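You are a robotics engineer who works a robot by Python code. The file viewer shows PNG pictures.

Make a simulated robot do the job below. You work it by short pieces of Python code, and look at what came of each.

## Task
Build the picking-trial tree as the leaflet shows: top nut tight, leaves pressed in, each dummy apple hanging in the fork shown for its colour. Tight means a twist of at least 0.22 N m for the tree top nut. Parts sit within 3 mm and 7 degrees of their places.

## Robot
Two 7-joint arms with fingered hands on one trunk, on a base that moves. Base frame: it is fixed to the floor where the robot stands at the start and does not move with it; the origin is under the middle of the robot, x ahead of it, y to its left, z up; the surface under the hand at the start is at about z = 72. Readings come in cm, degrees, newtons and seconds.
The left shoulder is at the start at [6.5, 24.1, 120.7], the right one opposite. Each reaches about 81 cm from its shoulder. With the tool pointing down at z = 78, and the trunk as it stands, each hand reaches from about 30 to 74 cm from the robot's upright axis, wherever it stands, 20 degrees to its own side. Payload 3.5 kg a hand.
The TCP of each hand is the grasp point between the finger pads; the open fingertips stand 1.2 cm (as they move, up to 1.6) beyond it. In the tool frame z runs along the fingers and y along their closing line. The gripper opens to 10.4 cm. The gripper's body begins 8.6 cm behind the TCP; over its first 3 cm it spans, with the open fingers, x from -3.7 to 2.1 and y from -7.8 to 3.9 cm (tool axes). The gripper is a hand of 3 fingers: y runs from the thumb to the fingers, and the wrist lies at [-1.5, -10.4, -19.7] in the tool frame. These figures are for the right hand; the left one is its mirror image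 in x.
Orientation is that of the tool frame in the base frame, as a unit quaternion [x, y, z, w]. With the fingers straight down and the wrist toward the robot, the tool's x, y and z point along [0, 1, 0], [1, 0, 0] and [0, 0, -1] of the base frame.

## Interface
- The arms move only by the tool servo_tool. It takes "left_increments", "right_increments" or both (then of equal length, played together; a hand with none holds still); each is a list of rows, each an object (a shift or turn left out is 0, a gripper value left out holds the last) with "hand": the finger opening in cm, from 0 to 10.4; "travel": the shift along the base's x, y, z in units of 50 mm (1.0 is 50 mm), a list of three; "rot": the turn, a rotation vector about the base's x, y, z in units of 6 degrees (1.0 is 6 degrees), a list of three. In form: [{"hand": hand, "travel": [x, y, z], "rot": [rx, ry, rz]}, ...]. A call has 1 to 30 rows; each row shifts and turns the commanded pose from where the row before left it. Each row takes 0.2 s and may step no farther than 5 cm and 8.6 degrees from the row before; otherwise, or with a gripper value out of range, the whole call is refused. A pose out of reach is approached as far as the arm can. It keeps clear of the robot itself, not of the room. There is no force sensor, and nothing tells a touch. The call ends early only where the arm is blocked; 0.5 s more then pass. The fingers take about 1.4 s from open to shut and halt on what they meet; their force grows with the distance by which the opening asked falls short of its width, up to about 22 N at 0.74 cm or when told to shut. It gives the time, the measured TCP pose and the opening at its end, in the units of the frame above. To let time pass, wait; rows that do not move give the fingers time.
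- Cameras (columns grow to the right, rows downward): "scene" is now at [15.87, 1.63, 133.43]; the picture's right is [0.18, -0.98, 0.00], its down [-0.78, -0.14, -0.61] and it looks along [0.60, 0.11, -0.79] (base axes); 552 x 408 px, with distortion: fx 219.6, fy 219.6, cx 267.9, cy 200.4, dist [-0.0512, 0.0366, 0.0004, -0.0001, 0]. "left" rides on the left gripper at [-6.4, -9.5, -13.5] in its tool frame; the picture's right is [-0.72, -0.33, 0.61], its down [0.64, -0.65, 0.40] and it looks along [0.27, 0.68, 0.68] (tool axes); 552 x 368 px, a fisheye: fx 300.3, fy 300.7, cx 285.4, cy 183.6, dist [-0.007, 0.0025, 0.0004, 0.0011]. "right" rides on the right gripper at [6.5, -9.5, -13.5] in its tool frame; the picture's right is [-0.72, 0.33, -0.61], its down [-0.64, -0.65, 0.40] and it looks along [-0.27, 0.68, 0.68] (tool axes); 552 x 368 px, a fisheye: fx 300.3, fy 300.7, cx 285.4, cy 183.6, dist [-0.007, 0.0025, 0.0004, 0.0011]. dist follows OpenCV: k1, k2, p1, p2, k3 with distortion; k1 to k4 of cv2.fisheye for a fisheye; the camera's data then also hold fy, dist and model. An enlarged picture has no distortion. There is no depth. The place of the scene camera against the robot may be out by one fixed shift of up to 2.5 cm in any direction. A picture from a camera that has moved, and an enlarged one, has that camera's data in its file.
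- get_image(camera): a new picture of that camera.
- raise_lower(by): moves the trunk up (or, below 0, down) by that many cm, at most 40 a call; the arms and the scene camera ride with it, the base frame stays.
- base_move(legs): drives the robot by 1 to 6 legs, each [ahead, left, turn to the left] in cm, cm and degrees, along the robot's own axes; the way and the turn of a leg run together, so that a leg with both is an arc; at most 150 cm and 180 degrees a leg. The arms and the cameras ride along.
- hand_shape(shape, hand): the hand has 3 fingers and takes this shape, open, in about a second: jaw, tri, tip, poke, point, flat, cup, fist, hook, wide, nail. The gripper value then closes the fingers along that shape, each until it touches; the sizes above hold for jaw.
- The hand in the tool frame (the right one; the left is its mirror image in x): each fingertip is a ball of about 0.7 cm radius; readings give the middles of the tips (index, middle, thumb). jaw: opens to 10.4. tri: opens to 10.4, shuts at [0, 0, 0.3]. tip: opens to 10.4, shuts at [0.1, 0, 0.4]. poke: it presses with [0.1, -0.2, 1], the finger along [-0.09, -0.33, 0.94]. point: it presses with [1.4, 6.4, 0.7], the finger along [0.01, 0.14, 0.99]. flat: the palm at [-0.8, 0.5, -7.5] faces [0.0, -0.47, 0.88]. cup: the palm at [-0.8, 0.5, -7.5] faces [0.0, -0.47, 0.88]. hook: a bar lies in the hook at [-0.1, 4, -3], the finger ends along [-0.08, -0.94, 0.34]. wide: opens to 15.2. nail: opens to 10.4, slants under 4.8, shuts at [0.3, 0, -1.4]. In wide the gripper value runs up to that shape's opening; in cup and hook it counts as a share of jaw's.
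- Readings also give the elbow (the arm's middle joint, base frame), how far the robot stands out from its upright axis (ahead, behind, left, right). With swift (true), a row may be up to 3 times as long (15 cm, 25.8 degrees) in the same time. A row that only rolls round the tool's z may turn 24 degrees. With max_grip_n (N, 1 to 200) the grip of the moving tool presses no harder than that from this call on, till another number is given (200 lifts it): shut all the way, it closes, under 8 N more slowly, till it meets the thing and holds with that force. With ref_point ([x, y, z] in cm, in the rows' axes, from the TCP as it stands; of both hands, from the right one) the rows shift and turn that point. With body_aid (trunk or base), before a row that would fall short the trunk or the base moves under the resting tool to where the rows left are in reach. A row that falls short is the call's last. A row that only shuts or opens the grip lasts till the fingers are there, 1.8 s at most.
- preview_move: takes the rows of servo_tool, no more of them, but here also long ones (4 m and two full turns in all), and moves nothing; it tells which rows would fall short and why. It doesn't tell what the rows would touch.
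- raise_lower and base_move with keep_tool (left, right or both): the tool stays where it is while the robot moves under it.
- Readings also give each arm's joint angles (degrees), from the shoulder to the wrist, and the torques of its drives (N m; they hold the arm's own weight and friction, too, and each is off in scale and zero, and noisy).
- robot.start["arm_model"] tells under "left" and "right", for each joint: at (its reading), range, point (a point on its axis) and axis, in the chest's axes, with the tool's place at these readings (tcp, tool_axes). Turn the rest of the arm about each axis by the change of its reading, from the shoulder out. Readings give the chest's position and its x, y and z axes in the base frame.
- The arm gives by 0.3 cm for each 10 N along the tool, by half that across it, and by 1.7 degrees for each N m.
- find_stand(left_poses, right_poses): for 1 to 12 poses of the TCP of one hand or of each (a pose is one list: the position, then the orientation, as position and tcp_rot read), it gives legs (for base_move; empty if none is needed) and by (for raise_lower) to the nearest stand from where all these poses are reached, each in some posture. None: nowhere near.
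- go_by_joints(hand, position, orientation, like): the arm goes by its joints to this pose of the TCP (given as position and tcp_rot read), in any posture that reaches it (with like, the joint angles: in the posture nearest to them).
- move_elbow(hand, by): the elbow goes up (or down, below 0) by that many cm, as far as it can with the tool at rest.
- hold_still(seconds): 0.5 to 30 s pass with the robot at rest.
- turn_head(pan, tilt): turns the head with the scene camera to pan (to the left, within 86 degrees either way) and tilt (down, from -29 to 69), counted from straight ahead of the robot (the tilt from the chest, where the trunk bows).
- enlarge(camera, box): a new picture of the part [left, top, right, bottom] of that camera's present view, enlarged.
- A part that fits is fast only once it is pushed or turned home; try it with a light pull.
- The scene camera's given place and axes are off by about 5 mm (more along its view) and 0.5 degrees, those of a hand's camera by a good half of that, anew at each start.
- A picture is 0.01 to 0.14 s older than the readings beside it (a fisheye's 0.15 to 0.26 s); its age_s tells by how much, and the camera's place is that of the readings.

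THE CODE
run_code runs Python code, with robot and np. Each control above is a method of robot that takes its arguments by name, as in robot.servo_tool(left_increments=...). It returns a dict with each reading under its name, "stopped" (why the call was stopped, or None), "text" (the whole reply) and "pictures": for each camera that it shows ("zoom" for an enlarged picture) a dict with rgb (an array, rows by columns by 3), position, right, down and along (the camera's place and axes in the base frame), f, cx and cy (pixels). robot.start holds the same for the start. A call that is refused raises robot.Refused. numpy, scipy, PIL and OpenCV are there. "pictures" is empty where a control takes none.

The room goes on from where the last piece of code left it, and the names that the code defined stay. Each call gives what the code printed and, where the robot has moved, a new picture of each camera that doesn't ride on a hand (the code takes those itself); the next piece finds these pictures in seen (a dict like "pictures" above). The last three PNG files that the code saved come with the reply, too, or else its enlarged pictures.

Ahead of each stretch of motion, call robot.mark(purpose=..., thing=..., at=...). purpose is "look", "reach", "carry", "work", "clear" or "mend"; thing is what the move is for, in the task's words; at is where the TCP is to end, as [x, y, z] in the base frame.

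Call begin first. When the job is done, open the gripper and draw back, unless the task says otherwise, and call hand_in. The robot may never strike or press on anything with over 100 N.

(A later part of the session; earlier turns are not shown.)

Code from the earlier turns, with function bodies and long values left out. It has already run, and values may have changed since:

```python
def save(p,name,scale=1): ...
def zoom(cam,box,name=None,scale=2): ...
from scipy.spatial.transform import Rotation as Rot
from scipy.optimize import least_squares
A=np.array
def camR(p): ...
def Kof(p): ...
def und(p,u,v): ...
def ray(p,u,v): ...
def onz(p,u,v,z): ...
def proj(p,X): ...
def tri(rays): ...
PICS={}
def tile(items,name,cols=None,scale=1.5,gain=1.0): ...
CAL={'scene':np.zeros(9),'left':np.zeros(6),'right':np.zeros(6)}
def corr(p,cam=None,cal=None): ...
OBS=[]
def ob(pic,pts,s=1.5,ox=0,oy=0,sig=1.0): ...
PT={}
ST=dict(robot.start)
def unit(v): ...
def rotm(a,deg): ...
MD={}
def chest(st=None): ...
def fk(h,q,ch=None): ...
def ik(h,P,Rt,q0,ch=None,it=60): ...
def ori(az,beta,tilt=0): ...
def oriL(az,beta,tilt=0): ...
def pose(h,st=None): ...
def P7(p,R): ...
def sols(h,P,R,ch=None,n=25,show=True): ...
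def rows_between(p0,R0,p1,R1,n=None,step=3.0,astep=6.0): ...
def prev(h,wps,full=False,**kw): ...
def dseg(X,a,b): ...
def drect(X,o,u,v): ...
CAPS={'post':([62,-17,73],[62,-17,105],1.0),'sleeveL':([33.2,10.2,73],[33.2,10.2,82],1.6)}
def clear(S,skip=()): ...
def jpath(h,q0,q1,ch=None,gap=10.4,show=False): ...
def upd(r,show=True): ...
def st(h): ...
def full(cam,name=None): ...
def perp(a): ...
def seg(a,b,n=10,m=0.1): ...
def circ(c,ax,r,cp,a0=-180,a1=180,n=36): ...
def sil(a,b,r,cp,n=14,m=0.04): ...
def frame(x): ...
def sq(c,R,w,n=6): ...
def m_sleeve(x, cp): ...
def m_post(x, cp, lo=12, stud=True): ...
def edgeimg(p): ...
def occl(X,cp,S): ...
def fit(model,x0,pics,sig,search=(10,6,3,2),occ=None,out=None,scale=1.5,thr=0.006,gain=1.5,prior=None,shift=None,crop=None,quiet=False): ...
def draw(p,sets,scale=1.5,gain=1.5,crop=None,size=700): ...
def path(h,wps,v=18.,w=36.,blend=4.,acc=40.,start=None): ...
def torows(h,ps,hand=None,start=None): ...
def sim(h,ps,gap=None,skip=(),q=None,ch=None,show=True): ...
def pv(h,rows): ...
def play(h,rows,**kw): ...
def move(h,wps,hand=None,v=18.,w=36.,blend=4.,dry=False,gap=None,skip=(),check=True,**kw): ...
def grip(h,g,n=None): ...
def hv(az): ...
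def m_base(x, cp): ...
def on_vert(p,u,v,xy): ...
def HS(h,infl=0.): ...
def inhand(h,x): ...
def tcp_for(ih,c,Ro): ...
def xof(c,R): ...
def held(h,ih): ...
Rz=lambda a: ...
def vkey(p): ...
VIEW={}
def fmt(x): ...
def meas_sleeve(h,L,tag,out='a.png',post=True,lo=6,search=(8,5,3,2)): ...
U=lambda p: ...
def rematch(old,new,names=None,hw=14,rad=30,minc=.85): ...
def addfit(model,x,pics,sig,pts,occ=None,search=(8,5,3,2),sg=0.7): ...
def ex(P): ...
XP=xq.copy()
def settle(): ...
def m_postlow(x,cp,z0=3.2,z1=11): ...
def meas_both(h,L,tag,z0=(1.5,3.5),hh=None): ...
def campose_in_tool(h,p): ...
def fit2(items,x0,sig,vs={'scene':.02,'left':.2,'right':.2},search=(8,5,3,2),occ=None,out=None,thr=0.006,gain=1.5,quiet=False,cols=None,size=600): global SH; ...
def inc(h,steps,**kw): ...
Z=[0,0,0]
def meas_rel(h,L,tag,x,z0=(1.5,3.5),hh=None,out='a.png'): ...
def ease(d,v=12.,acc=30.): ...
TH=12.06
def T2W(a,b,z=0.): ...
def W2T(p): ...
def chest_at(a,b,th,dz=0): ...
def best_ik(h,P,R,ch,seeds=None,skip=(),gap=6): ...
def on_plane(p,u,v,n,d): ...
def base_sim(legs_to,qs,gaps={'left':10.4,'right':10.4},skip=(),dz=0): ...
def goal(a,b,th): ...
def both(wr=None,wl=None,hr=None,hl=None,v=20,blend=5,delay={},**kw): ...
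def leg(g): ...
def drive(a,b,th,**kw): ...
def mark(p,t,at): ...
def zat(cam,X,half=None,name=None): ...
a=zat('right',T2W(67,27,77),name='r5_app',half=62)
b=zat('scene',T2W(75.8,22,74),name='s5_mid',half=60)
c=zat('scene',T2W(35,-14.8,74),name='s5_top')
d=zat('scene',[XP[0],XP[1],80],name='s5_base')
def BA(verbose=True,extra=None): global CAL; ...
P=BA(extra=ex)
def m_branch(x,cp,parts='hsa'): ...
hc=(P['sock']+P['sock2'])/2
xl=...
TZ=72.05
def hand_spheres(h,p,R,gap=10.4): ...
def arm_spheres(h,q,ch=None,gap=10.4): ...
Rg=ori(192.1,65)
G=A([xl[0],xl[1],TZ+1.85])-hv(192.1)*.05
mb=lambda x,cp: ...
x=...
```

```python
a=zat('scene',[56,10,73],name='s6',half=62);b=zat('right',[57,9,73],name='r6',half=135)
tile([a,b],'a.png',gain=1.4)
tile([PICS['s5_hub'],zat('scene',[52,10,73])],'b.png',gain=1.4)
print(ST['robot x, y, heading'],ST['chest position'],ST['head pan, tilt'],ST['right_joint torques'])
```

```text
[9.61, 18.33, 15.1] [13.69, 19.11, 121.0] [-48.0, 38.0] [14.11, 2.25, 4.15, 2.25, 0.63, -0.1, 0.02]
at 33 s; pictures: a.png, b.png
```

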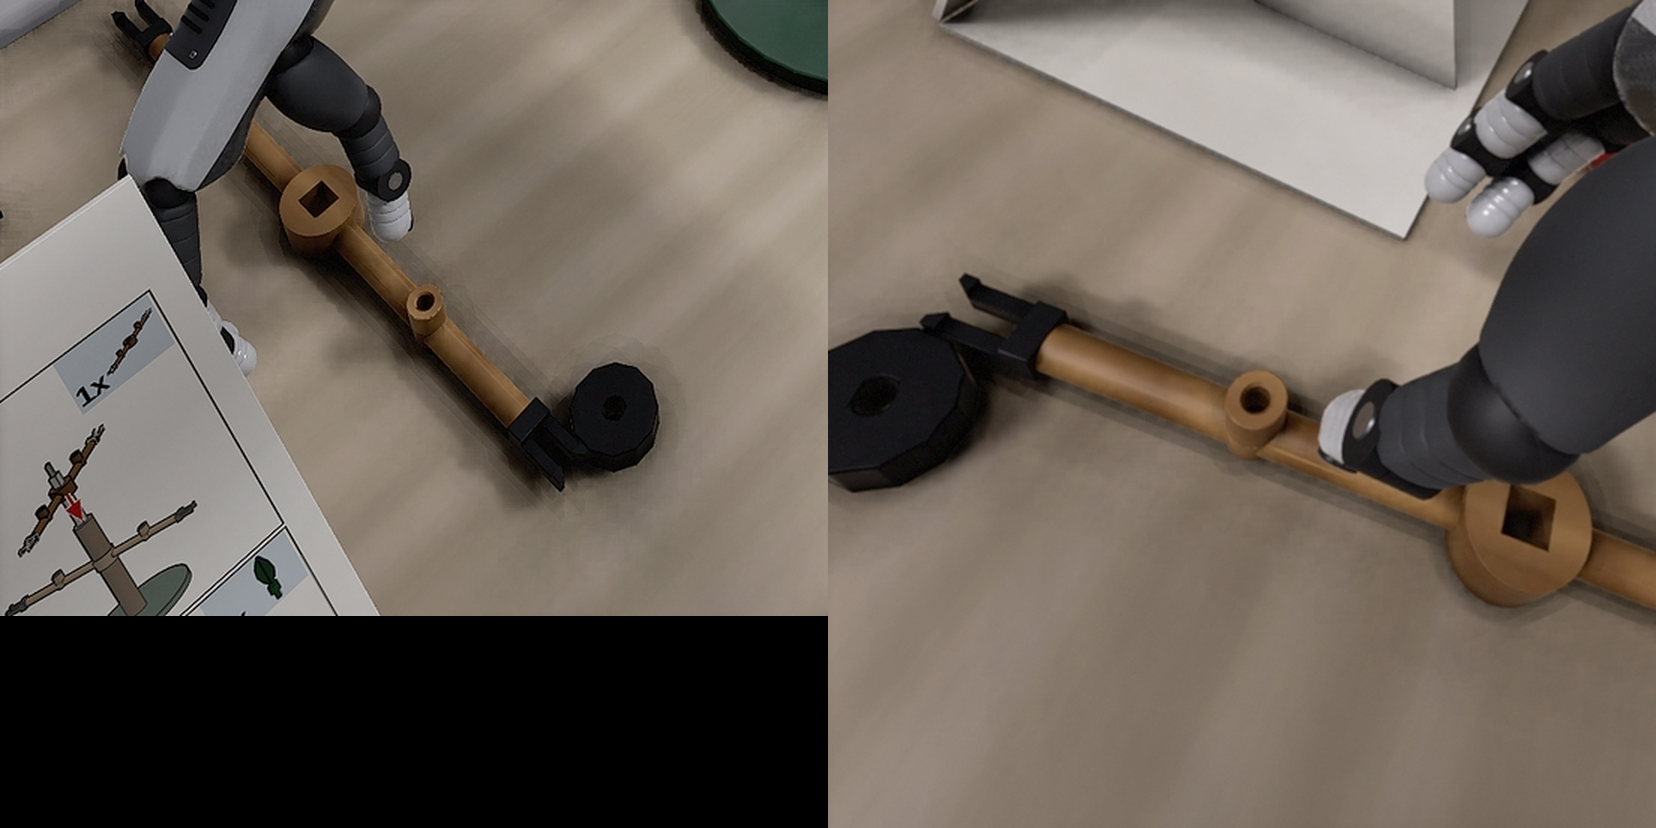

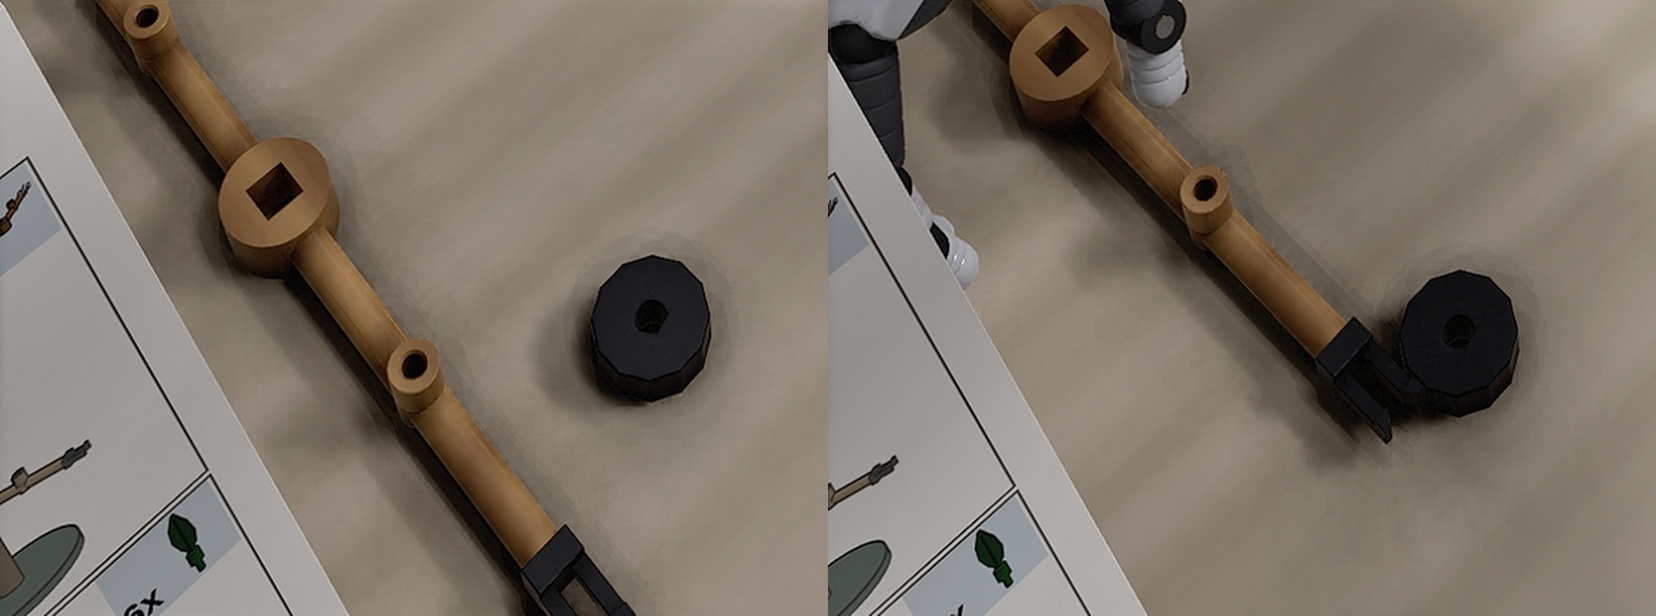

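```python
def px(name,u,v,ox=0,s=1.5): return ray(corr(PICS[name]),(u-ox+.5)/s-.5,(v+.5)/s-.5)
h_,e1=tri([px('s6',318,199),px('r6',1528,517,828)]); s_,e2=tri([px('s6',425,301),px('r6',1255,398,828)]); print(h_,e1,s_,e2)
yaw=np.degrees(np.arctan2(*(h_-s_)[1::-1]))
xl2=fit2([('s6',mb),('r6',mb)],[h_[0],h_[1],h_[2]-2.15,0,0,yaw,*xl[6:]],[1,1,1,0,0,3,0,0,0,0,0,0],occ=HS('right'),out='a.png',vs={'scene':.3,'right':.01}); print('moved by',xl2[:3]-xl[:3])
Rg=ori(180+xl2[5],65); G=A([xl2[0],xl2[1],TZ+1.85])-hv(180+xl2[5])*.05
move('right',[(G+[0,0,3.5],Rg),(G,Rg)],v=8,gap=5.9,dry=True)
```

```text
[62.14 11.8  74.15] [0.1262414898826533, 0.126241489882639] [54.87  9.64 75.11] [0.11001065589661876, 0.11001065589661609]
fit [62.04, 11.687, 72.09, 0.0, 0.0, 16.347, 2.151, 1.697, 1.262, 7.516, 2.897, 13.3]
  sd [0.011, 0.014, 0.026, 0.048] inl ['88/97', '85/95'] {'right': [0.0, 0.0, 0.0], 'scene': [-0.09, -0.2, -0.09]}
moved by [ 5.09 -1.51  0.05]
sim err 1.99 margin 0 q [ 67.   7. -75.   3. 112. -88. -97.] {'table': 1.2}
PREVIEW 7 right hand would fall short: row 4, 5, 6, 7 (row 4: the arm is stretched; short by 0.4 cm and 0.0 degrees; the last pose is in reach with the trunk moved by -10.0 cm; with body_aid the robot looks for a place from which the rows are in reach)
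at 33 s; pictures: scene, a.png
```

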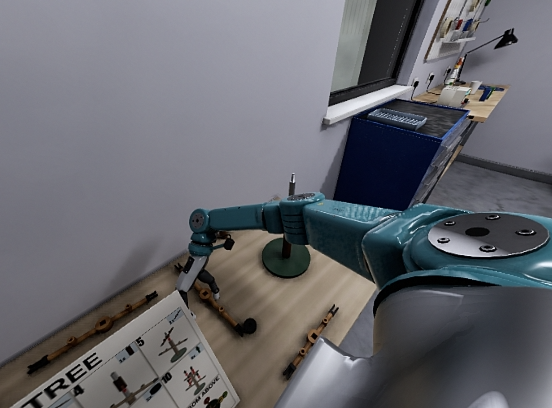

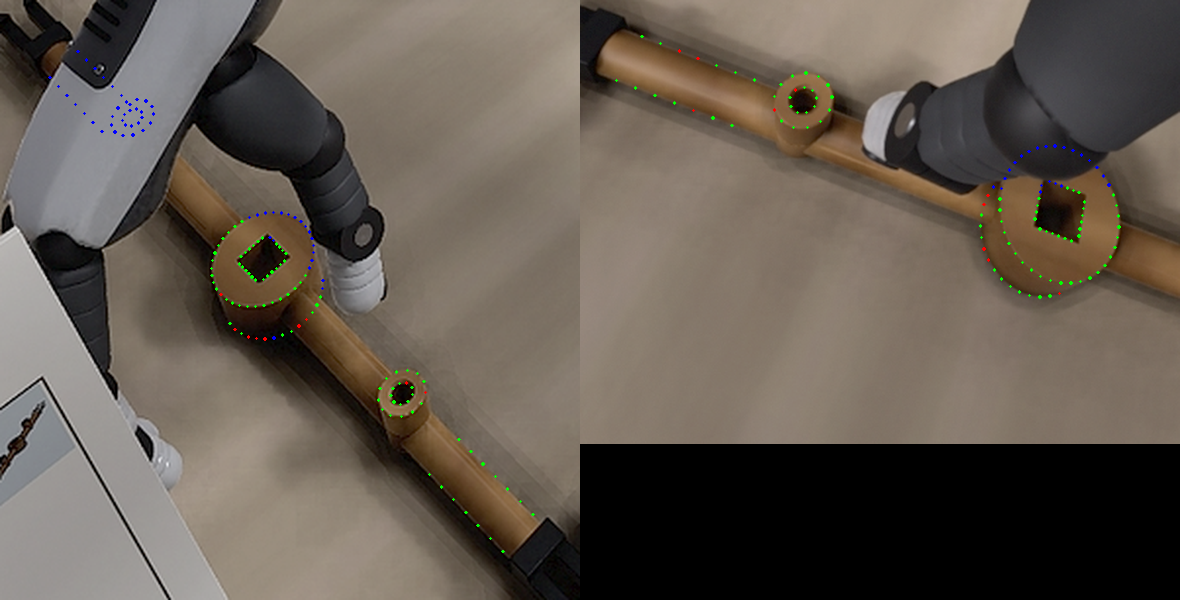

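```python
mark('reach','long branch',G)
r=upd(robot.raise_lower(by=-6,keep_tool='both')); print(ST['chest position'],ST['chest axes'],ST['trunk travel left (down, up)']); st('right');st('left')
move('right',[(G+[0,0,3.3],Rg),(G,Rg)],v=9,blend=1.5,gap=5.9); settle()
zat('scene',G,name='s6',half=55);zat('right',G,name='r6',half=110)
x=fit2([('s6',mb),('r6',mb)],xl2,[1,1,1,0,0,3,0,0,0,0,0,0],occ=HS('right'),out='a.png',vs={'scene':.3,'right':.01},search=(14,8,5,3,2)); print('branch - tcp',x[:3]-pose('right')[0])
```

```text
[15.44, 19.79, 115.03] [[0.9497, 0.2591, -0.176], [-0.2632, 0.9647, 0.0], [0.1698, 0.0463, 0.9844]] [-24.4, 51.0]
right p [56.98 13.37 77.68] z [-0.41 -0.09 -0.91] y [-0.21  0.98 -0.  ] gap 5.88 q [ 68.  39. -75.  74. 112. -76. -55.] elbow [ 49. -13. 102.] t 35.0
left p [ 40.93  57.59 110.19] z [ 0.  0. -1.] y [0.97 0.26 0.  ] gap 10.38 q [  74.   61.  -19.  134.   78. -115.   53.] elbow [ 19.  72. 110.] t 35.0
sim err 0.0 margin 29 q [ 70.  26. -75.  41. 113. -86. -76.] {'table': 0.2, 'post': 4.7}
right at [62.04 11.66 73.79] err [-0.05 -0.04 -0.11] [ 0.   -0.16  0.02] gap 5.87 q [ 70.  25. -74.  41. 112. -86. -76.] t 36.6
fit [61.813, 11.707, 72.179, 0.0, 0.0, 16.217, 2.151, 1.697, 1.262, 7.516, 2.897, 13.3]
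  sd [0.012, 0.015, 0.021, 0.05] inl ['108/116', '70/78'] {'right': [0.0, 0.0, 0.0], 'scene': [-0.3, -0.16, -0.03]}
branch - tcp [-0.22  0.03 -1.63]
at 37 s; pictures: scene, a.png
```

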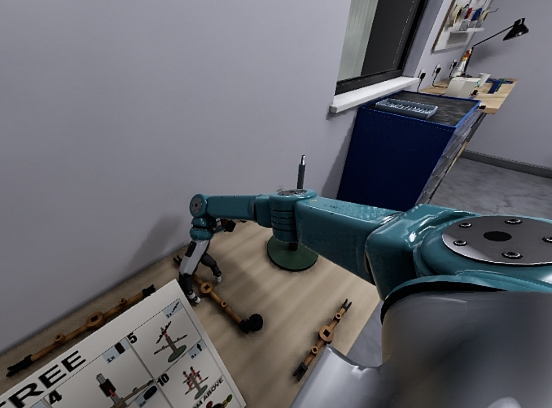

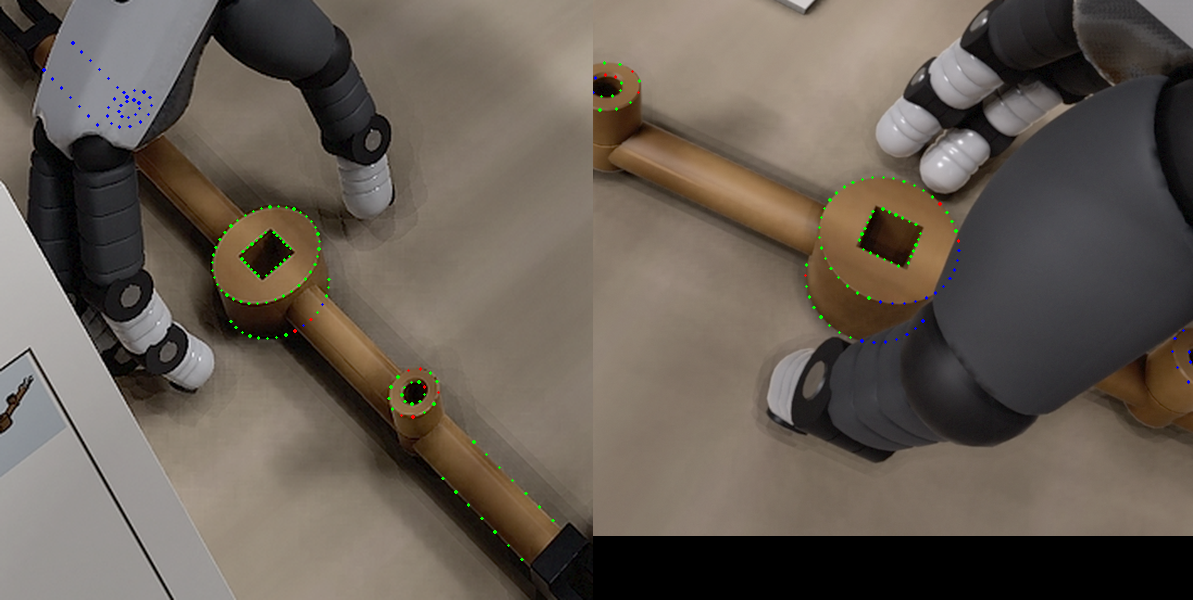

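```python
def chest_at(a,b,th,dz=0):
    R=Rz(th+TH); bow=max(7.15-.5*dz,0); return T2W(a,b,120.97+dz)+R@A([35.6*np.sin(np.radians(bow)),-.3,0]),R@rotm([0,1,0],bow)
def sim_held(ps,ih,pts,skip=()):
    best={}
    for P_,R_ in ps:
        c=P_+R_@ih[0]; Ro=R_@ih[1]; S=A([np.r_[c+Ro@A(q[:3],float),q[3]] for q in pts])
        for k,v in clear(S,skip).items(): best[k]=min(best.get(k,99),v)
    print('held',{k:v for k,v in best.items() if v<6})
brpts=lambda L:[(t,0,1.1,1.1) for t in np.linspace(-L,L,21)]
grip('right',0,10)
IH=inhand('right',x); BL=x.copy()
Pt,Rt=tcp_for(IH,[XP[0],XP[1],107.4],Rz(113.7)); p,R=pose('right')
wr=[(p+[0,0.5,6],R),([59,5,98],ori(185,65)),([58,-2,109.5],ori(165,65)),(Pt+[0,0,.3],Rt)]
ps=path('right',wr,20,36,6); sim_held(ps,IH,brpts(15.8)); move('right',wr,v=20,blend=6,dry=True)
```

```text
gap 2.71 [[0.58, 1.68, 0.31], [-1.04, 2.08, 0.3], [-0.04, -2.29, 0.25]] p [62.04 11.67 73.77]
held {'table': 0.9, 'wall': 5.2, 'post': 0.7}
sim err 3.44 margin 0 q [ 154.   48. -146.   95.  111. -114. -155.] {'table': 0.8, 'post': -0.1}
PREVIEW 31 right hand would fall short: row 10, 11, 12, 13, 14, 15, 16 (row 10: joint 3, 6 at its end (1 is at the shoulder); short by 0.8 cm and 6.0 degrees; another posture of the arm reaches the last pose; with body_aid the robot looks for a place from which the rows are in reach)
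at 39 s; pictures: scene
```

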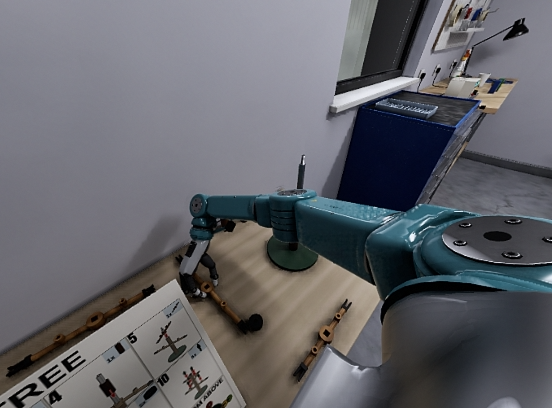

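```python
q0=A(ST['right_joint angles'])
for dz in(0,4):
    ch=chest_at(13.2,15.9,3,dz); s0=(p+[0,0,6+dz],R); q1,e=ik('right',*s0,q0,ch); print('dz',dz,q1.round(0),e)
    for wr in ([([59,4,92],ori(180,65)),([57,-2,104],ori(150,65)),([58,-9,109.5],ori(125,65)),(Pt+[0,0,.3],Rt)],
               [([58,3,90],ori(175,65)),([54,-3,101],ori(140,65)),([54,-11,109.5],ori(118,65)),(Pt+[0,0,.3],Rt)]):
        ps=path('right',wr,20,36,6,start=s0); sim_held(ps,IH,brpts(15.8)); q2,_,_=sim('right',ps,q=q1,ch=ch)
        sim('right',path('right',[(Pt-[0,0,23],Rt)],start=(Pt,Rt)),q=q2,ch=ch)
```

```text
dz 0 [ 69.  18. -74.  26. 112. -90. -83.] 0.009834003617260688
held {'wall': 5.5, 'post': 0.7}
sim err 1.14 margin 0 q [ 141.   46. -146.   90.  110. -113. -157.] {'post': 0.8}
sim err 0.02 margin 0 q [ 107.   41. -146.   81.  103.  -87. -150.] {'post': 0.2}
held {'wall': 5.5, 'post': -1.1}
sim err 1.08 margin 0 q [ 141.   46. -146.   90.  110. -113. -157.] {'post': -0.4}
sim err 0.02 margin 0 q [ 107.   41. -146.   81.  103.  -87. -150.] {'post': 0.2}
dz 4 [ 69.  14. -75.  17. 112. -91. -87.] 0.5298284129025586
held {'wall': 5.5, 'post': 0.7}
sim err 14.82 margin 0 q [  91.   14. -146.    2.  114. -114. -172.] {'wall': 3.8, 'post': 3.1}
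sim err 14.41 margin 0 q [  70.   10. -146.    2.  119. -114. -172.] {'wall': 3.9, 'post': 0.0}
held {'wall': 5.6, 'post': -1.4}
sim err 0.01 margin 0 q [ 131.   45. -144.   87.  108. -110. -156.] {'post': 0.5}
sim err 0.01 margin 2 q [  97.   37. -144.   71.  104.  -84. -153.] {'post': 0.2}
at 39 s; pictures: none, as the robot has not moved
```

```python
def swivel(h,P,R,q0,ch=None,step=6,n=30,skip=(),gap=4):
    """walk the self-motion both ways; returns list of (q, margin, elbow, clearance)"""
    m=MD[h]; q,e=ik(h,A(P,float),R,q0,ch); out=[]
    if e>.1: return out
    for sgn in(1,-1):
        qq=q.copy(); last=None; L=[]
        for k in range(n):
            p_,R_,pts,axs=fk(h,qq,ch); J=np.vstack([np.cross(axs,p_-pts).T,20*axs.T]); nv=np.linalg.svd(J)[2][-1]
            nv=nv*(sgn*np.sign(nv[2] if abs(nv[2])>1e-3 else nv[0]) if last is None else np.sign(nv@last)); last=nv
            L.append((qq.copy(),min((qq-m['rng'][:,0]).min(),(m['rng'][:,1]-qq).min()),pts[3]))
            q2=qq+nv*step*2
            if (q2<m['rng'][:,0]).any() or (q2>m['rng'][:,1]).any(): break
            qq,e=ik(h,A(P,float),R,q2,ch)
            if e>.1: break
        out=L[::-1]+out[1:] if sgn==1 else out+L[1:]
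    return out
ch=chest_at(13.2,15.9,3,0); s0=(p+[0,0,6],R); q1,e=ik('right',*s0,q0,ch)
wr=[([59,4,92],ori(180,65)),([57,-2,104],ori(150,65)),([58,-9,109.5],ori(125,65)),(Pt+[0,0,.3],Rt)]
q=q1
for P_,R_ in path('right',wr,20,36,6,start=s0)[::2]:
    q,e=ik('right',P_,R_,q,ch); print(P_.round(0),q.round(0),fk('right',q,ch)[2][3].round(0))
for t in swivel('right',Pt,Rt,q,ch,n=40)[::3]: print(t[0].round(0),round(t[1]),t[2].round(0))
```

```text
[62. 11. 80.] [ 69.  22. -74.  33. 112. -88. -79.] [ 49.  -5. 108.]
[61.  8. 85.] [ 68.  39. -71.  61. 114. -84. -62.] [ 48. -14. 109.]
[59.  4. 92.] [ 68.  55. -68.  80. 118. -80. -49.] [ 45. -21. 112.]
[58.  1. 98.] [ 69.  68. -64.  94. 121. -74. -35.] [ 41. -26. 115.]
[ 57.  -2. 103.] [ 71.  80. -61. 103. 123. -69. -23.] [ 37. -30. 119.]
[ 57.  -5. 107.] [ 72.  90. -59. 107. 124. -66. -13.] [ 33. -32. 121.]
[ 58.  -9. 109.] [ 74.  95. -58. 106. 125. -66. -10.] [ 30. -33. 122.]
[ 58. -10. 109.] [ 75.  90. -56.  97. 128. -77. -20.] [ 33. -32. 121.]
[ 59. -10. 109.] [ 77.  82. -55.  87. 128. -90. -31.] [ 36. -30. 120.]
[ 59. -11. 109.] [  79.   74.  -54.   78.  126. -103.  -41.] [ 40. -28. 119.]
[ 59. -12. 109.] [  83.   67.  -56.   70.  123. -114.  -52.] [ 43. -26. 119.]
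[ 59. -12. 109.] [ 111.   63.  -99.   63.  135. -114.  -72.] [ 44. -24. 124.]
[ 60. -13. 109.] [ 126.   53. -133.   59.  146. -114.  -94.] [ 46. -21. 129.]
[ 60. -14. 109.] [ 131.   46. -146.   61.  147. -114. -110.] [ 46. -18. 131.]
[ 60. -14. 109.] [ 133.   45. -146.   66.  140. -114. -120.] [ 46. -18. 132.]
[ 60. -15. 109.] [ 134.   44. -146.   71.  133. -114. -130.] [ 46. -17. 133.]
[ 61. -16. 109.] [ 136.   43. -146.   77.  125. -114. -140.] [ 46. -17. 133.]
[ 61. -16. 109.] [ 138.   44. -146.   83.  117. -114. -150.] [ 45. -18. 134.]
[ 61. -17. 109.] [ 141.   46. -146.   89.  111. -113. -156.] [ 45. -19. 134.]
[ 141.   46. -146.   90.  110. -113. -156.] 1 [ 45. -19. 134.]
at 39 s; pictures: none, as the robot has not moved
```

```python
BY=-66.3
Pt,Rt=tcp_for(IH,[XP[0],XP[1],107.4],Rz(BY)); p,R=pose('right')
wr=[(p+[0,0.5,6],R),([59,4,92],ori(180,65)),([57,-2,104],ori(152,65)),([58,-8,110],ori(128,65)),(Pt+[0,0,.3],Rt)]
ps=path('right',wr,20,36,6); sim_held(ps,IH,brpts(15.8)); move('right',wr,v=20,blend=6,dry=True)
move('right',wr+[(Pt-[0,0,23],Rt)],v=20,blend=6,dry=True)
```

```text
held {'table': 0.9, 'wall': 5.2, 'post': 0.7}
sim err 0.02 margin 28 q [ 85. 100. -55.  94. 123. -76.  -3.] {'table': 0.8, 'post': -0.5}
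PREVIEW 18 every row is in reach
sim err 0.02 margin 26 q [ 76.  98. -91.  95. 138. -39. -35.] {'table': 0.8, 'post': -0.5}
PREVIEW 24 every row is in reach
at 39 s; pictures: scene
```

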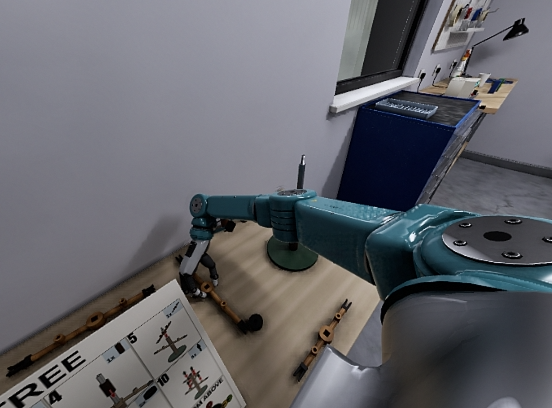

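```python
def trace(h,ps,key,gap=None,q=None,ch=None,lim=6):
    q=A(ST[h+'_joint angles']) if q is None else q; gap=ST[h+'_finger_gap'] if gap is None else gap
    for k,(P_,R_) in enumerate(ps):
        q,e=ik(h,P_,R_,q,ch); S=arm_spheres(h,q,ch,gap); c=clear(S)[key]
        if c<lim:
            i=int(np.argmin([clear(S[j:j+1])[key] for j in range(len(S))])); print(k,P_.round(1),c,'sphere',i,S[i].round(1))
trace('right',ps,'post',lim=4)
wr=[(p+[0,0.5,6],R),([57,7,93],ori(184,65)),([55,3,105],ori(160,65)),([56,-5,111],ori(132,65)),(Pt+[-1,2,1.5],Rt),(Pt+[0,0,.3],Rt)]
ps=path('right',wr,20,36,6); sim_held(ps,IH,brpts(15.8)); move('right',wr,v=20,blend=6,dry=True); trace('right',ps,'post',lim=4)
```

```text
3 [61.1  9.7 83.4] 2.5 sphere 66 [ 54.9 -10.8 103.7   5.3]
4 [60.3  7.6 86.6] 0.7 sphere 64 [ 56.1 -12.4 105.2   5.2]
5 [59.6  5.6 89.7] -0.5 sphere 62 [ 57.2 -13.5 107.2   5.1]
6 [58.9  3.7 92.8] -0.4 sphere 60 [ 58.  -14.3 109.6   4.9]
7 [58.4  2.1 95.8] 1.2 sphere 58 [ 58.7 -15.  112.2   4.8]
8 [57.9  0.6 98.8] 3.8 sphere 56 [ 59.2 -15.5 115.2   4.7]
15 [ 60.2 -14.5 109.5] 2.3 sphere 4 [ 62.4 -14.3 108.7   0.8]
16 [ 60.9 -16.6 109.3] 1.4 sphere 4 [ 63.1 -16.5 108.5   0.8]
17 [ 61.2 -17.3 109.3] 1.5 sphere 4 [ 63.4 -17.3 108.5   0.8]
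held {'table': 0.9, 'wall': 5.2, 'post': 0.7}
sim err 0.02 margin 28 q [ 88. 100. -57.  94. 122. -77.  -3.] {'table': 0.8, 'post': 0.9}
PREVIEW 19 every row is in reach
3 [60.5 10.6 83.7] 2.9 sphere 66 [ 54.9 -10.3 103.7   5.3]
4 [59.2  9.3 87.1] 1.5 sphere 64 [ 56.1 -11.2 105.4   5.2]
5 [58.   8.  90.5] 0.9 sphere 62 [ 57.1 -11.7 107.6   5.1]
6 [57.   6.7 94. ] 1.6 sphere 60 [ 57.7 -11.9 110.2   4.9]
7 [56.3  5.5 97.4] 3.2 sphere 60 [ 56.  -14.  112.8   4.9]
16 [ 60.  -14.9 110.5] 2.6 sphere 4 [ 62.2 -14.8 109.6   0.8]
17 [ 60.9 -16.7 109.6] 1.6 sphere 4 [ 63.1 -16.7 108.8   0.8]
18 [ 61.2 -17.3 109.3] 1.5 sphere 4 [ 63.4 -17.3 108.5   0.8]
at 39 s; pictures: scene
```

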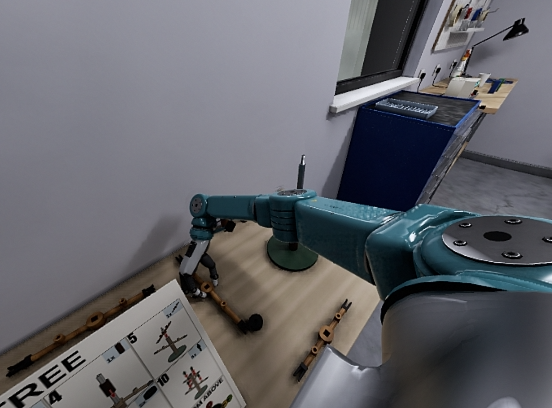

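```python
wr=[(p+[0,1.5,10],R),([61,12.5,99],ori(192,65)),([58,5,108],ori(165,65)),([57,-6,111],ori(132,65)),(Pt+[-1,2,1.5],Rt),(Pt+[0,0,.3],Rt)]
ps=path('right',wr,20,36,6); sim_held(ps,IH,brpts(15.8)); move('right',wr,v=20,blend=6,dry=True); trace('right',ps,'post',lim=4)
```

```text
held {'leaflet': 5.6, 'table': 0.9, 'wall': 5.1, 'post': 0.7}
sim err 0.02 margin 21 q [ 91.  99. -60.  94. 121. -77.  -2.] {'table': 0.8, 'post': 1.5}
PREVIEW 21 every row is in reach
4 [61.7 13.  88. ] 3.9 sphere 68 [ 54.   -9.6 106.2   5.5]
5 [61.5 12.8 91.9] 3.4 sphere 68 [ 54.  -10.5 108.    5.5]
6 [61.2 12.5 95.6] 3.4 sphere 68 [ 54.  -11.4 109.8   5.5]
7 [60.7 11.6 98.9] 3.7 sphere 66 [ 55.8 -11.1 111.8   5.3]
18 [ 60.  -14.9 110.5] 2.6 sphere 4 [ 62.2 -14.8 109.6   0.8]
19 [ 60.9 -16.7 109.6] 1.6 sphere 4 [ 63.1 -16.7 108.8   0.8]
20 [ 61.2 -17.3 109.3] 1.5 sphere 4 [ 63.4 -17.3 108.5   0.8]
at 39 s; pictures: scene
```

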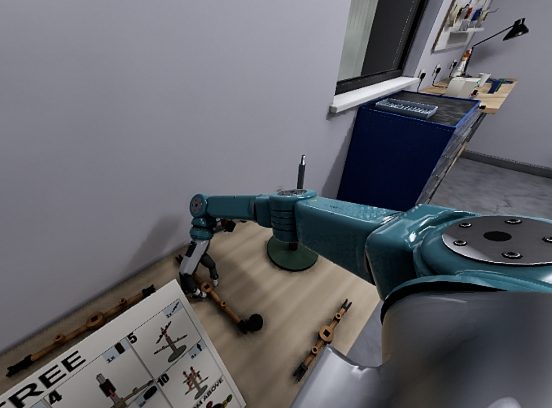

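```python
mark('carry','long branch',[XP[0],XP[1],86])
move('right',wr,v=20,blend=6,check=False); settle()
a=zat('scene',XP[:3]+[0,0,3],name='s7');b=zat('right',XP[:3]+[0,0,4],name='r7',half=110)
tile([a,b],'a.png',gain=1.4); print(fmt(held('right',IH)))
```

```text
right at [ 61.17 -17.12 109.31] err [-0.    0.21  0.02] [0.01 0.15 0.34] gap 2.64 q [ 94.  99. -62.  94. 121. -78.  -2.] t 43.7
[61.21, -16.88, 107.67, 0.02, 0.09, -66.46]
at 44 s; pictures: scene, a.png
```

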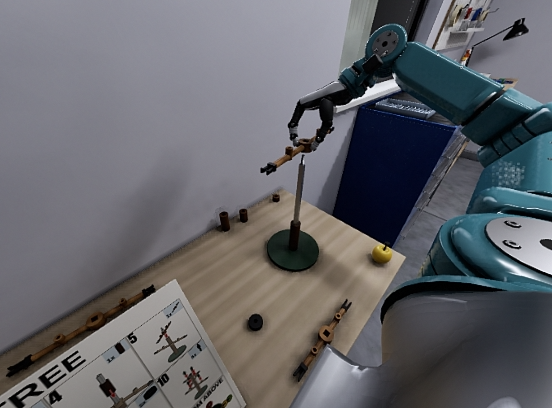

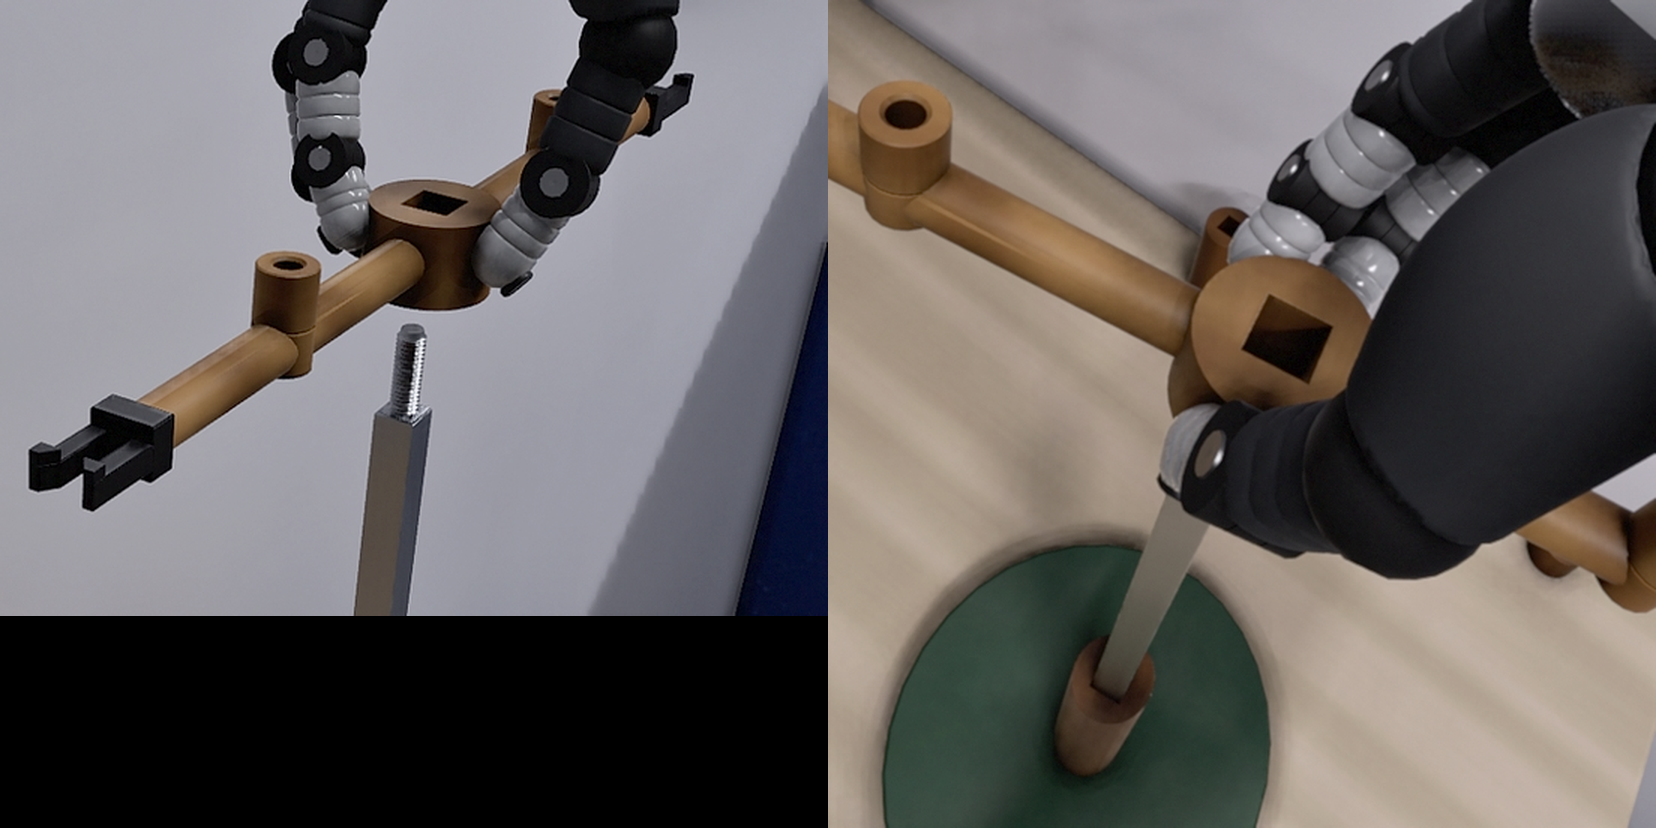

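```python
def postseg(xp,cp,z0,z1,n=22):
    c,R=frame(xp); z=R[:,2]; w=1.176
    C=[c+R@A([i*w/2,j*w/2,0]) for i,j in((1,1),(-1,1),(-1,-1),(1,-1))]
    u=unit((cp-c)*[1,1,0]); v=np.cross([0,0,1],u); s=[(q-c)@v for q in C]; d=[(q-c)@u for q in C]
    ks=[int(np.argmin(s)),int(np.argmax(s))]; k=int(np.argmax(d))
    if k not in ks and min(abs(s[k]-s[j]) for j in ks)>.2: ks.append(k)
    return [seg(C[k]-z*z0,C[k]-z*z1,n,0.0) for k in ks]
def posttop(xp,cp): return m_post([*xp[:6],1.176,2.44,.39],cp,1,True)[3:]
def joint(items,xpart,xpost,occ=None,out='a.png',search=(12,8,5,3,2),sp=(1,1,1,3,3,5),sq_=(.5,.5,.3,.3,.3,1.),vs=None,size=600):
    """items: (pic, f(xpart,xpost,cp))"""
    its=[(k,(lambda x,cp,f=f:f(x[:6],x[6:],cp))) for k,f in items]
    x=fit2(its,[*xpart[:6],*xpost[:6]],[*sp,*sq_],occ=occ,out=out,search=search,vs=vs or{'scene':.15,'right':.03,'left':.03},size=size)
    c,R=frame(x[6:]); d=x[:3]-c; d=d-R[:,2]*d[2]/R[2,2]+[0,0,d[2]]
    print('OFFSET part-post',d.round(3),'tilt',(x[3:5]-x[9:11]).round(2),'yaw',round((x[5]-x[11]+45)%90-45,2)); return x[:6],x[6:],d
BD=[2.17,1.697,1.262,7.516,2.9,13.3]
h_,e1=tri([px('s7',435,203),px('r7',1287,338,828)]); s_,e2=tri([px('s7',288,264),px('r7',905,114,828)]); print(h_,e1,s_,e2)
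x0=held('right',IH); x0[:3]=h_-[0,0,2.17]
t_=on_vert(corr(PICS['s7']),402/1.5,414/1.5,XP); print(t_)
xb,xq,d=joint([('s7',lambda a,b,cp:m_branch([*a,*BD],cp,'hsab')+postseg(b,cp,.1,8)+posttop(b,cp)),('r7',lambda a,b,cp:m_branch([*a,*BD],cp,'hs')+postseg(b,cp,3,17))],x0,[*t_,0,0,23.7],occ=HS('right',-.1),size=800)
```

```text
[ 61.1  -17.41 109.87] [0.017685386827844016, 0.017685386827861575] [ 58.26 -10.52 110.96] [0.008282819092303127, 0.008282819092330366]
[ 61.14 -17.15 103.92]
fit [61.053, -17.328, 107.756, 2.283, 1.445, -67.194, 60.974, -17.018, 104.168, 0.022, 0.037, 26.488]
  sd [0.044, 0.034, 0.054, 0.127, 0.229, 0.113, 0.044, 0.034, 0.058, 0.078, 0.118, 0.495] inl ['157/193', '82/87'] {'right': [0.0, 0.0, -0.0], 'scene': [-0.0, -0.01, 0.06]}
OFFSET part-post [ 0.08 -0.31  3.59] tilt [2.26 1.41] yaw -3.68
at 44 s; pictures: a.png
```

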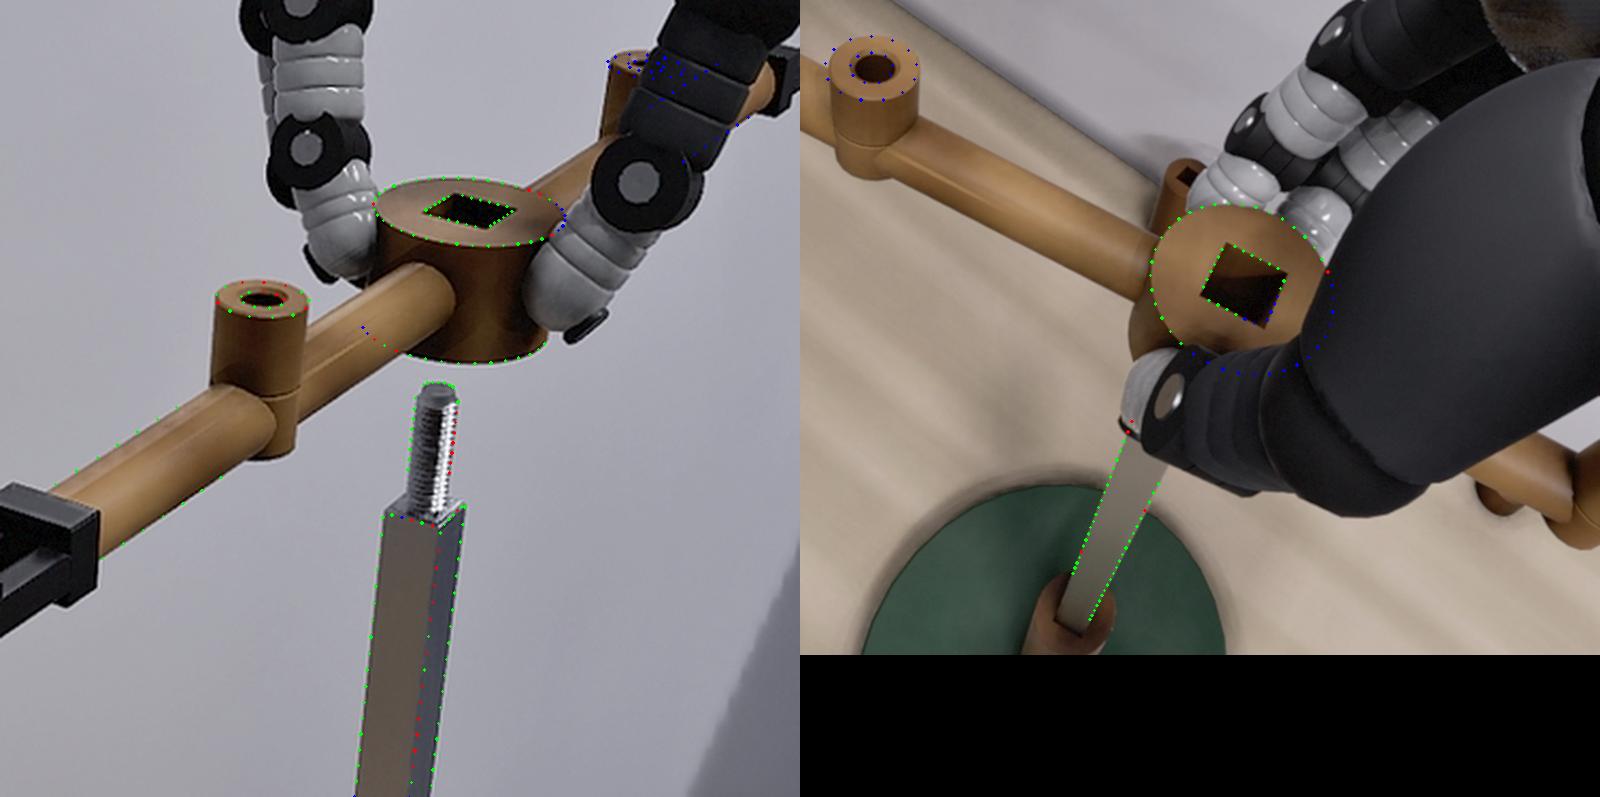

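```python
def occl(X,cp,S):
    if S is None or len(S)==0: return np.zeros(len(X),bool)
    S=S[np.linalg.norm(S[:,:3]-cp,axis=1)>S[:,3]+2.5]
    d=X-cp; L=np.linalg.norm(d,axis=1); d=d/L[:,None]; v=S[:,:3]-cp; t=d@v.T
    return (((v**2).sum(1)[None]-t**2<S[:,3][None]**2)&(t<L[:,None])&(t>0)).any(1)
itb=lambda s,h,z0=.1,top=True:[(s,lambda a,b,cp:m_branch([*a,*BD],cp,'hsab')+postseg(b,cp,z0,8)+(posttop(b,cp) if top else [])),(h,lambda a,b,cp:m_branch([*a,*BD],cp,'hs')+postseg(b,cp,3,17))]
xb,xq,d=joint(itb('s7','r7'),xb,[*xq[:5],24],occ=HS('right',-.1),sq_=(.5,.5,.3,.3,.3,.3),out=None,search=(6,3,2))
def align(h,xpart,d,yaw_to,dz,dz0=0.,n=2,v=4.):
    """turn the held part level about its origin, cancel offset d, then sink by dz. Returns the predicted part pose"""
    c,Ro=frame(xpart); dR=Rz(yaw_to)@Ro.T; p,R=pose(h); rv=np.degrees(Rot.from_matrix(dR).as_rotvec())
    sh=dR@(p-c)-(p-c)-A([d[0],d[1],0])+[0,0,dz0]; n=max(n,int(np.ceil(np.linalg.norm(rv)/2.5)))
    inc(h,[(sh,rv,n)]+(ease([0,0,dz-dz0],v) if abs(dz-dz0)>1e-3 else []))
    return [c[0]-d[0],c[1]-d[1],c[2]+dz,0,0,yaw_to]
x0=align('right',xb,d,24.2-90,-(d[2]-.4),dz0=-.6); settle()
zat('scene',XP[:3]+[0,0,1],name='s7');zat('right',XP[:3]+[0,0,1],name='r7',half=110)
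xb,xq,d=joint(itb('s7','r7',1.,False),x0,xq,occ=HS('right',-.1),sq_=(.5,.5,.01,.3,.3,.3),size=800)
```

```text
fit [61.078, -17.327, 107.725, 2.054, 1.431, -67.507, 61.044, -17.037, 104.1, 0.136, 0.052, 23.845]
  sd [0.032, 0.031, 0.034, 0.106, 0.183, 0.088, 0.035, 0.033, 0.038, 0.082, 0.113, 0.279] inl ['166/193', '85/110'] {'right': [0.0, -0.0, -0.0], 'scene': [-0.05, 0.08, 0.07]}
OFFSET part-post [ 0.03 -0.28  3.62] tilt [1.92 1.38] yaw -1.35
right at [ 61.08 -16.98 106.05] gap 2.64 tq [3.93, 2.58, 6.35, 0.14, 0.5, 0.68, 0.17]
fit [61.001, -17.233, 104.504, 0.089, -0.13, -65.572, 61.073, -17.116, 104.1, 0.007, -0.036, 24.123]
  sd [0.032, 0.031, 0.034, 0.126, 0.182, 0.077, 0.039, 0.034, 0.01, 0.095, 0.14, 0.26] inl ['170/178', '94/106'] {'right': [0.0, 0.0, -0.0], 'scene': [-0.02, -0.02, 0.04]}
OFFSET part-post [-0.07 -0.12  0.4 ] tilt [ 0.08 -0.09] yaw 0.3
at 46 s; pictures: scene, a.png
```

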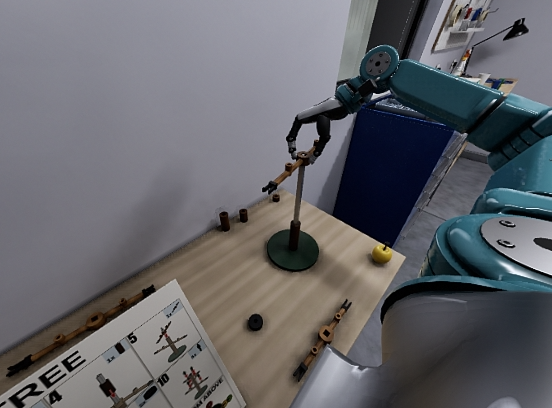

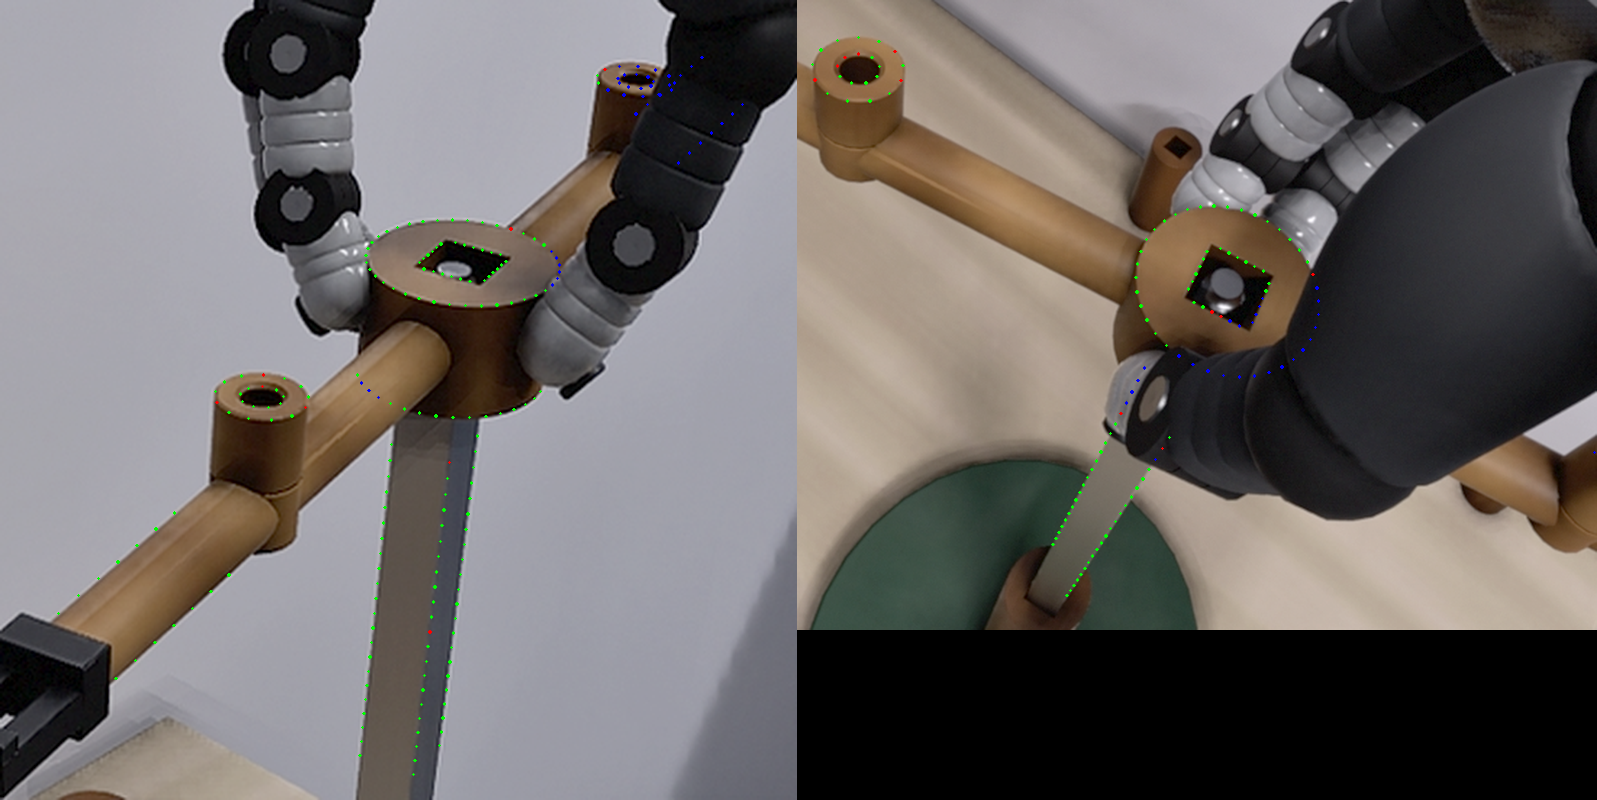

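```python
def studtop(b,cp): c,R=frame(b); return [circ(c+R[:,2]*2.44,R[:,2],.305,cp,n=16)]
itb2=lambda s,h:[(s,lambda a,b,cp:m_branch([*a,*BD],cp,'hsab')+postseg(b,cp,1.,8)+studtop(b,cp)),(h,lambda a,b,cp:m_branch([*a,*BD],cp,'hs')+postseg(b,cp,3,17)+studtop(b,cp))]
xb,xq,d=joint(itb2('s7','r7'),xb,xq,occ=HS('right',-.4),sq_=(.5,.5,.1,.3,.3,.3),out=None,search=(4,3,2))
assert np.linalg.norm(d[:2])<.2
inc('right',[([-d[0],-d[1],0],Z,1),([0,0,-1.2],Z,4)]); settle()
zat('scene',XP[:3]+[0,0,1],name='s7');zat('right',XP[:3]+[0,0,1],name='r7',half=110)
xb,xq,d=joint(itb2('s7','r7'),[xq[0],xq[1],xb[2]-1.2,*xb[3:]],xq,occ=HS('right',-.4),sq_=(.5,.5,.1,.3,.3,.3),size=700)
```

```text
fit [61.003, -17.235, 104.504, 0.047, -0.162, -65.629, 61.086, -17.124, 104.096, 0.043, -0.018, 24.358]
  sd [0.032, 0.031, 0.032, 0.124, 0.178, 0.077, 0.032, 0.03, 0.034, 0.042, 0.079, 0.26] inl ['186/205', '115/129'] {'right': [0.0, 0.0, -0.0], 'scene': [-0.01, -0.01, 0.04]}
OFFSET part-post [-0.08 -0.11  0.41] tilt [ 0.   -0.14] yaw 0.01
right at [ 61.22 -16.8  104.96] gap 2.64 tq [3.29, 2.84, 6.09, -0.41, 0.62, 0.55, 0.03]
fit [61.086, -17.085, 103.425, -0.49, -0.073, -66.803, 61.137, -17.095, 104.167, 0.084, 0.044, 24.447]
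  sd [0.033, 0.031, 0.033, 0.13, 0.189, 0.082, 0.034, 0.031, 0.036, 0.046, 0.087, 0.253] inl ['182/199', '101/120'] {'right': [-0.0, -0.0, -0.01], 'scene': [0.04, 0.03, 0.13]}
OFFSET part-post [-0.05  0.01 -0.74] tilt [-0.57 -0.12] yaw -1.25
at 48 s; pictures: scene, a.png
```

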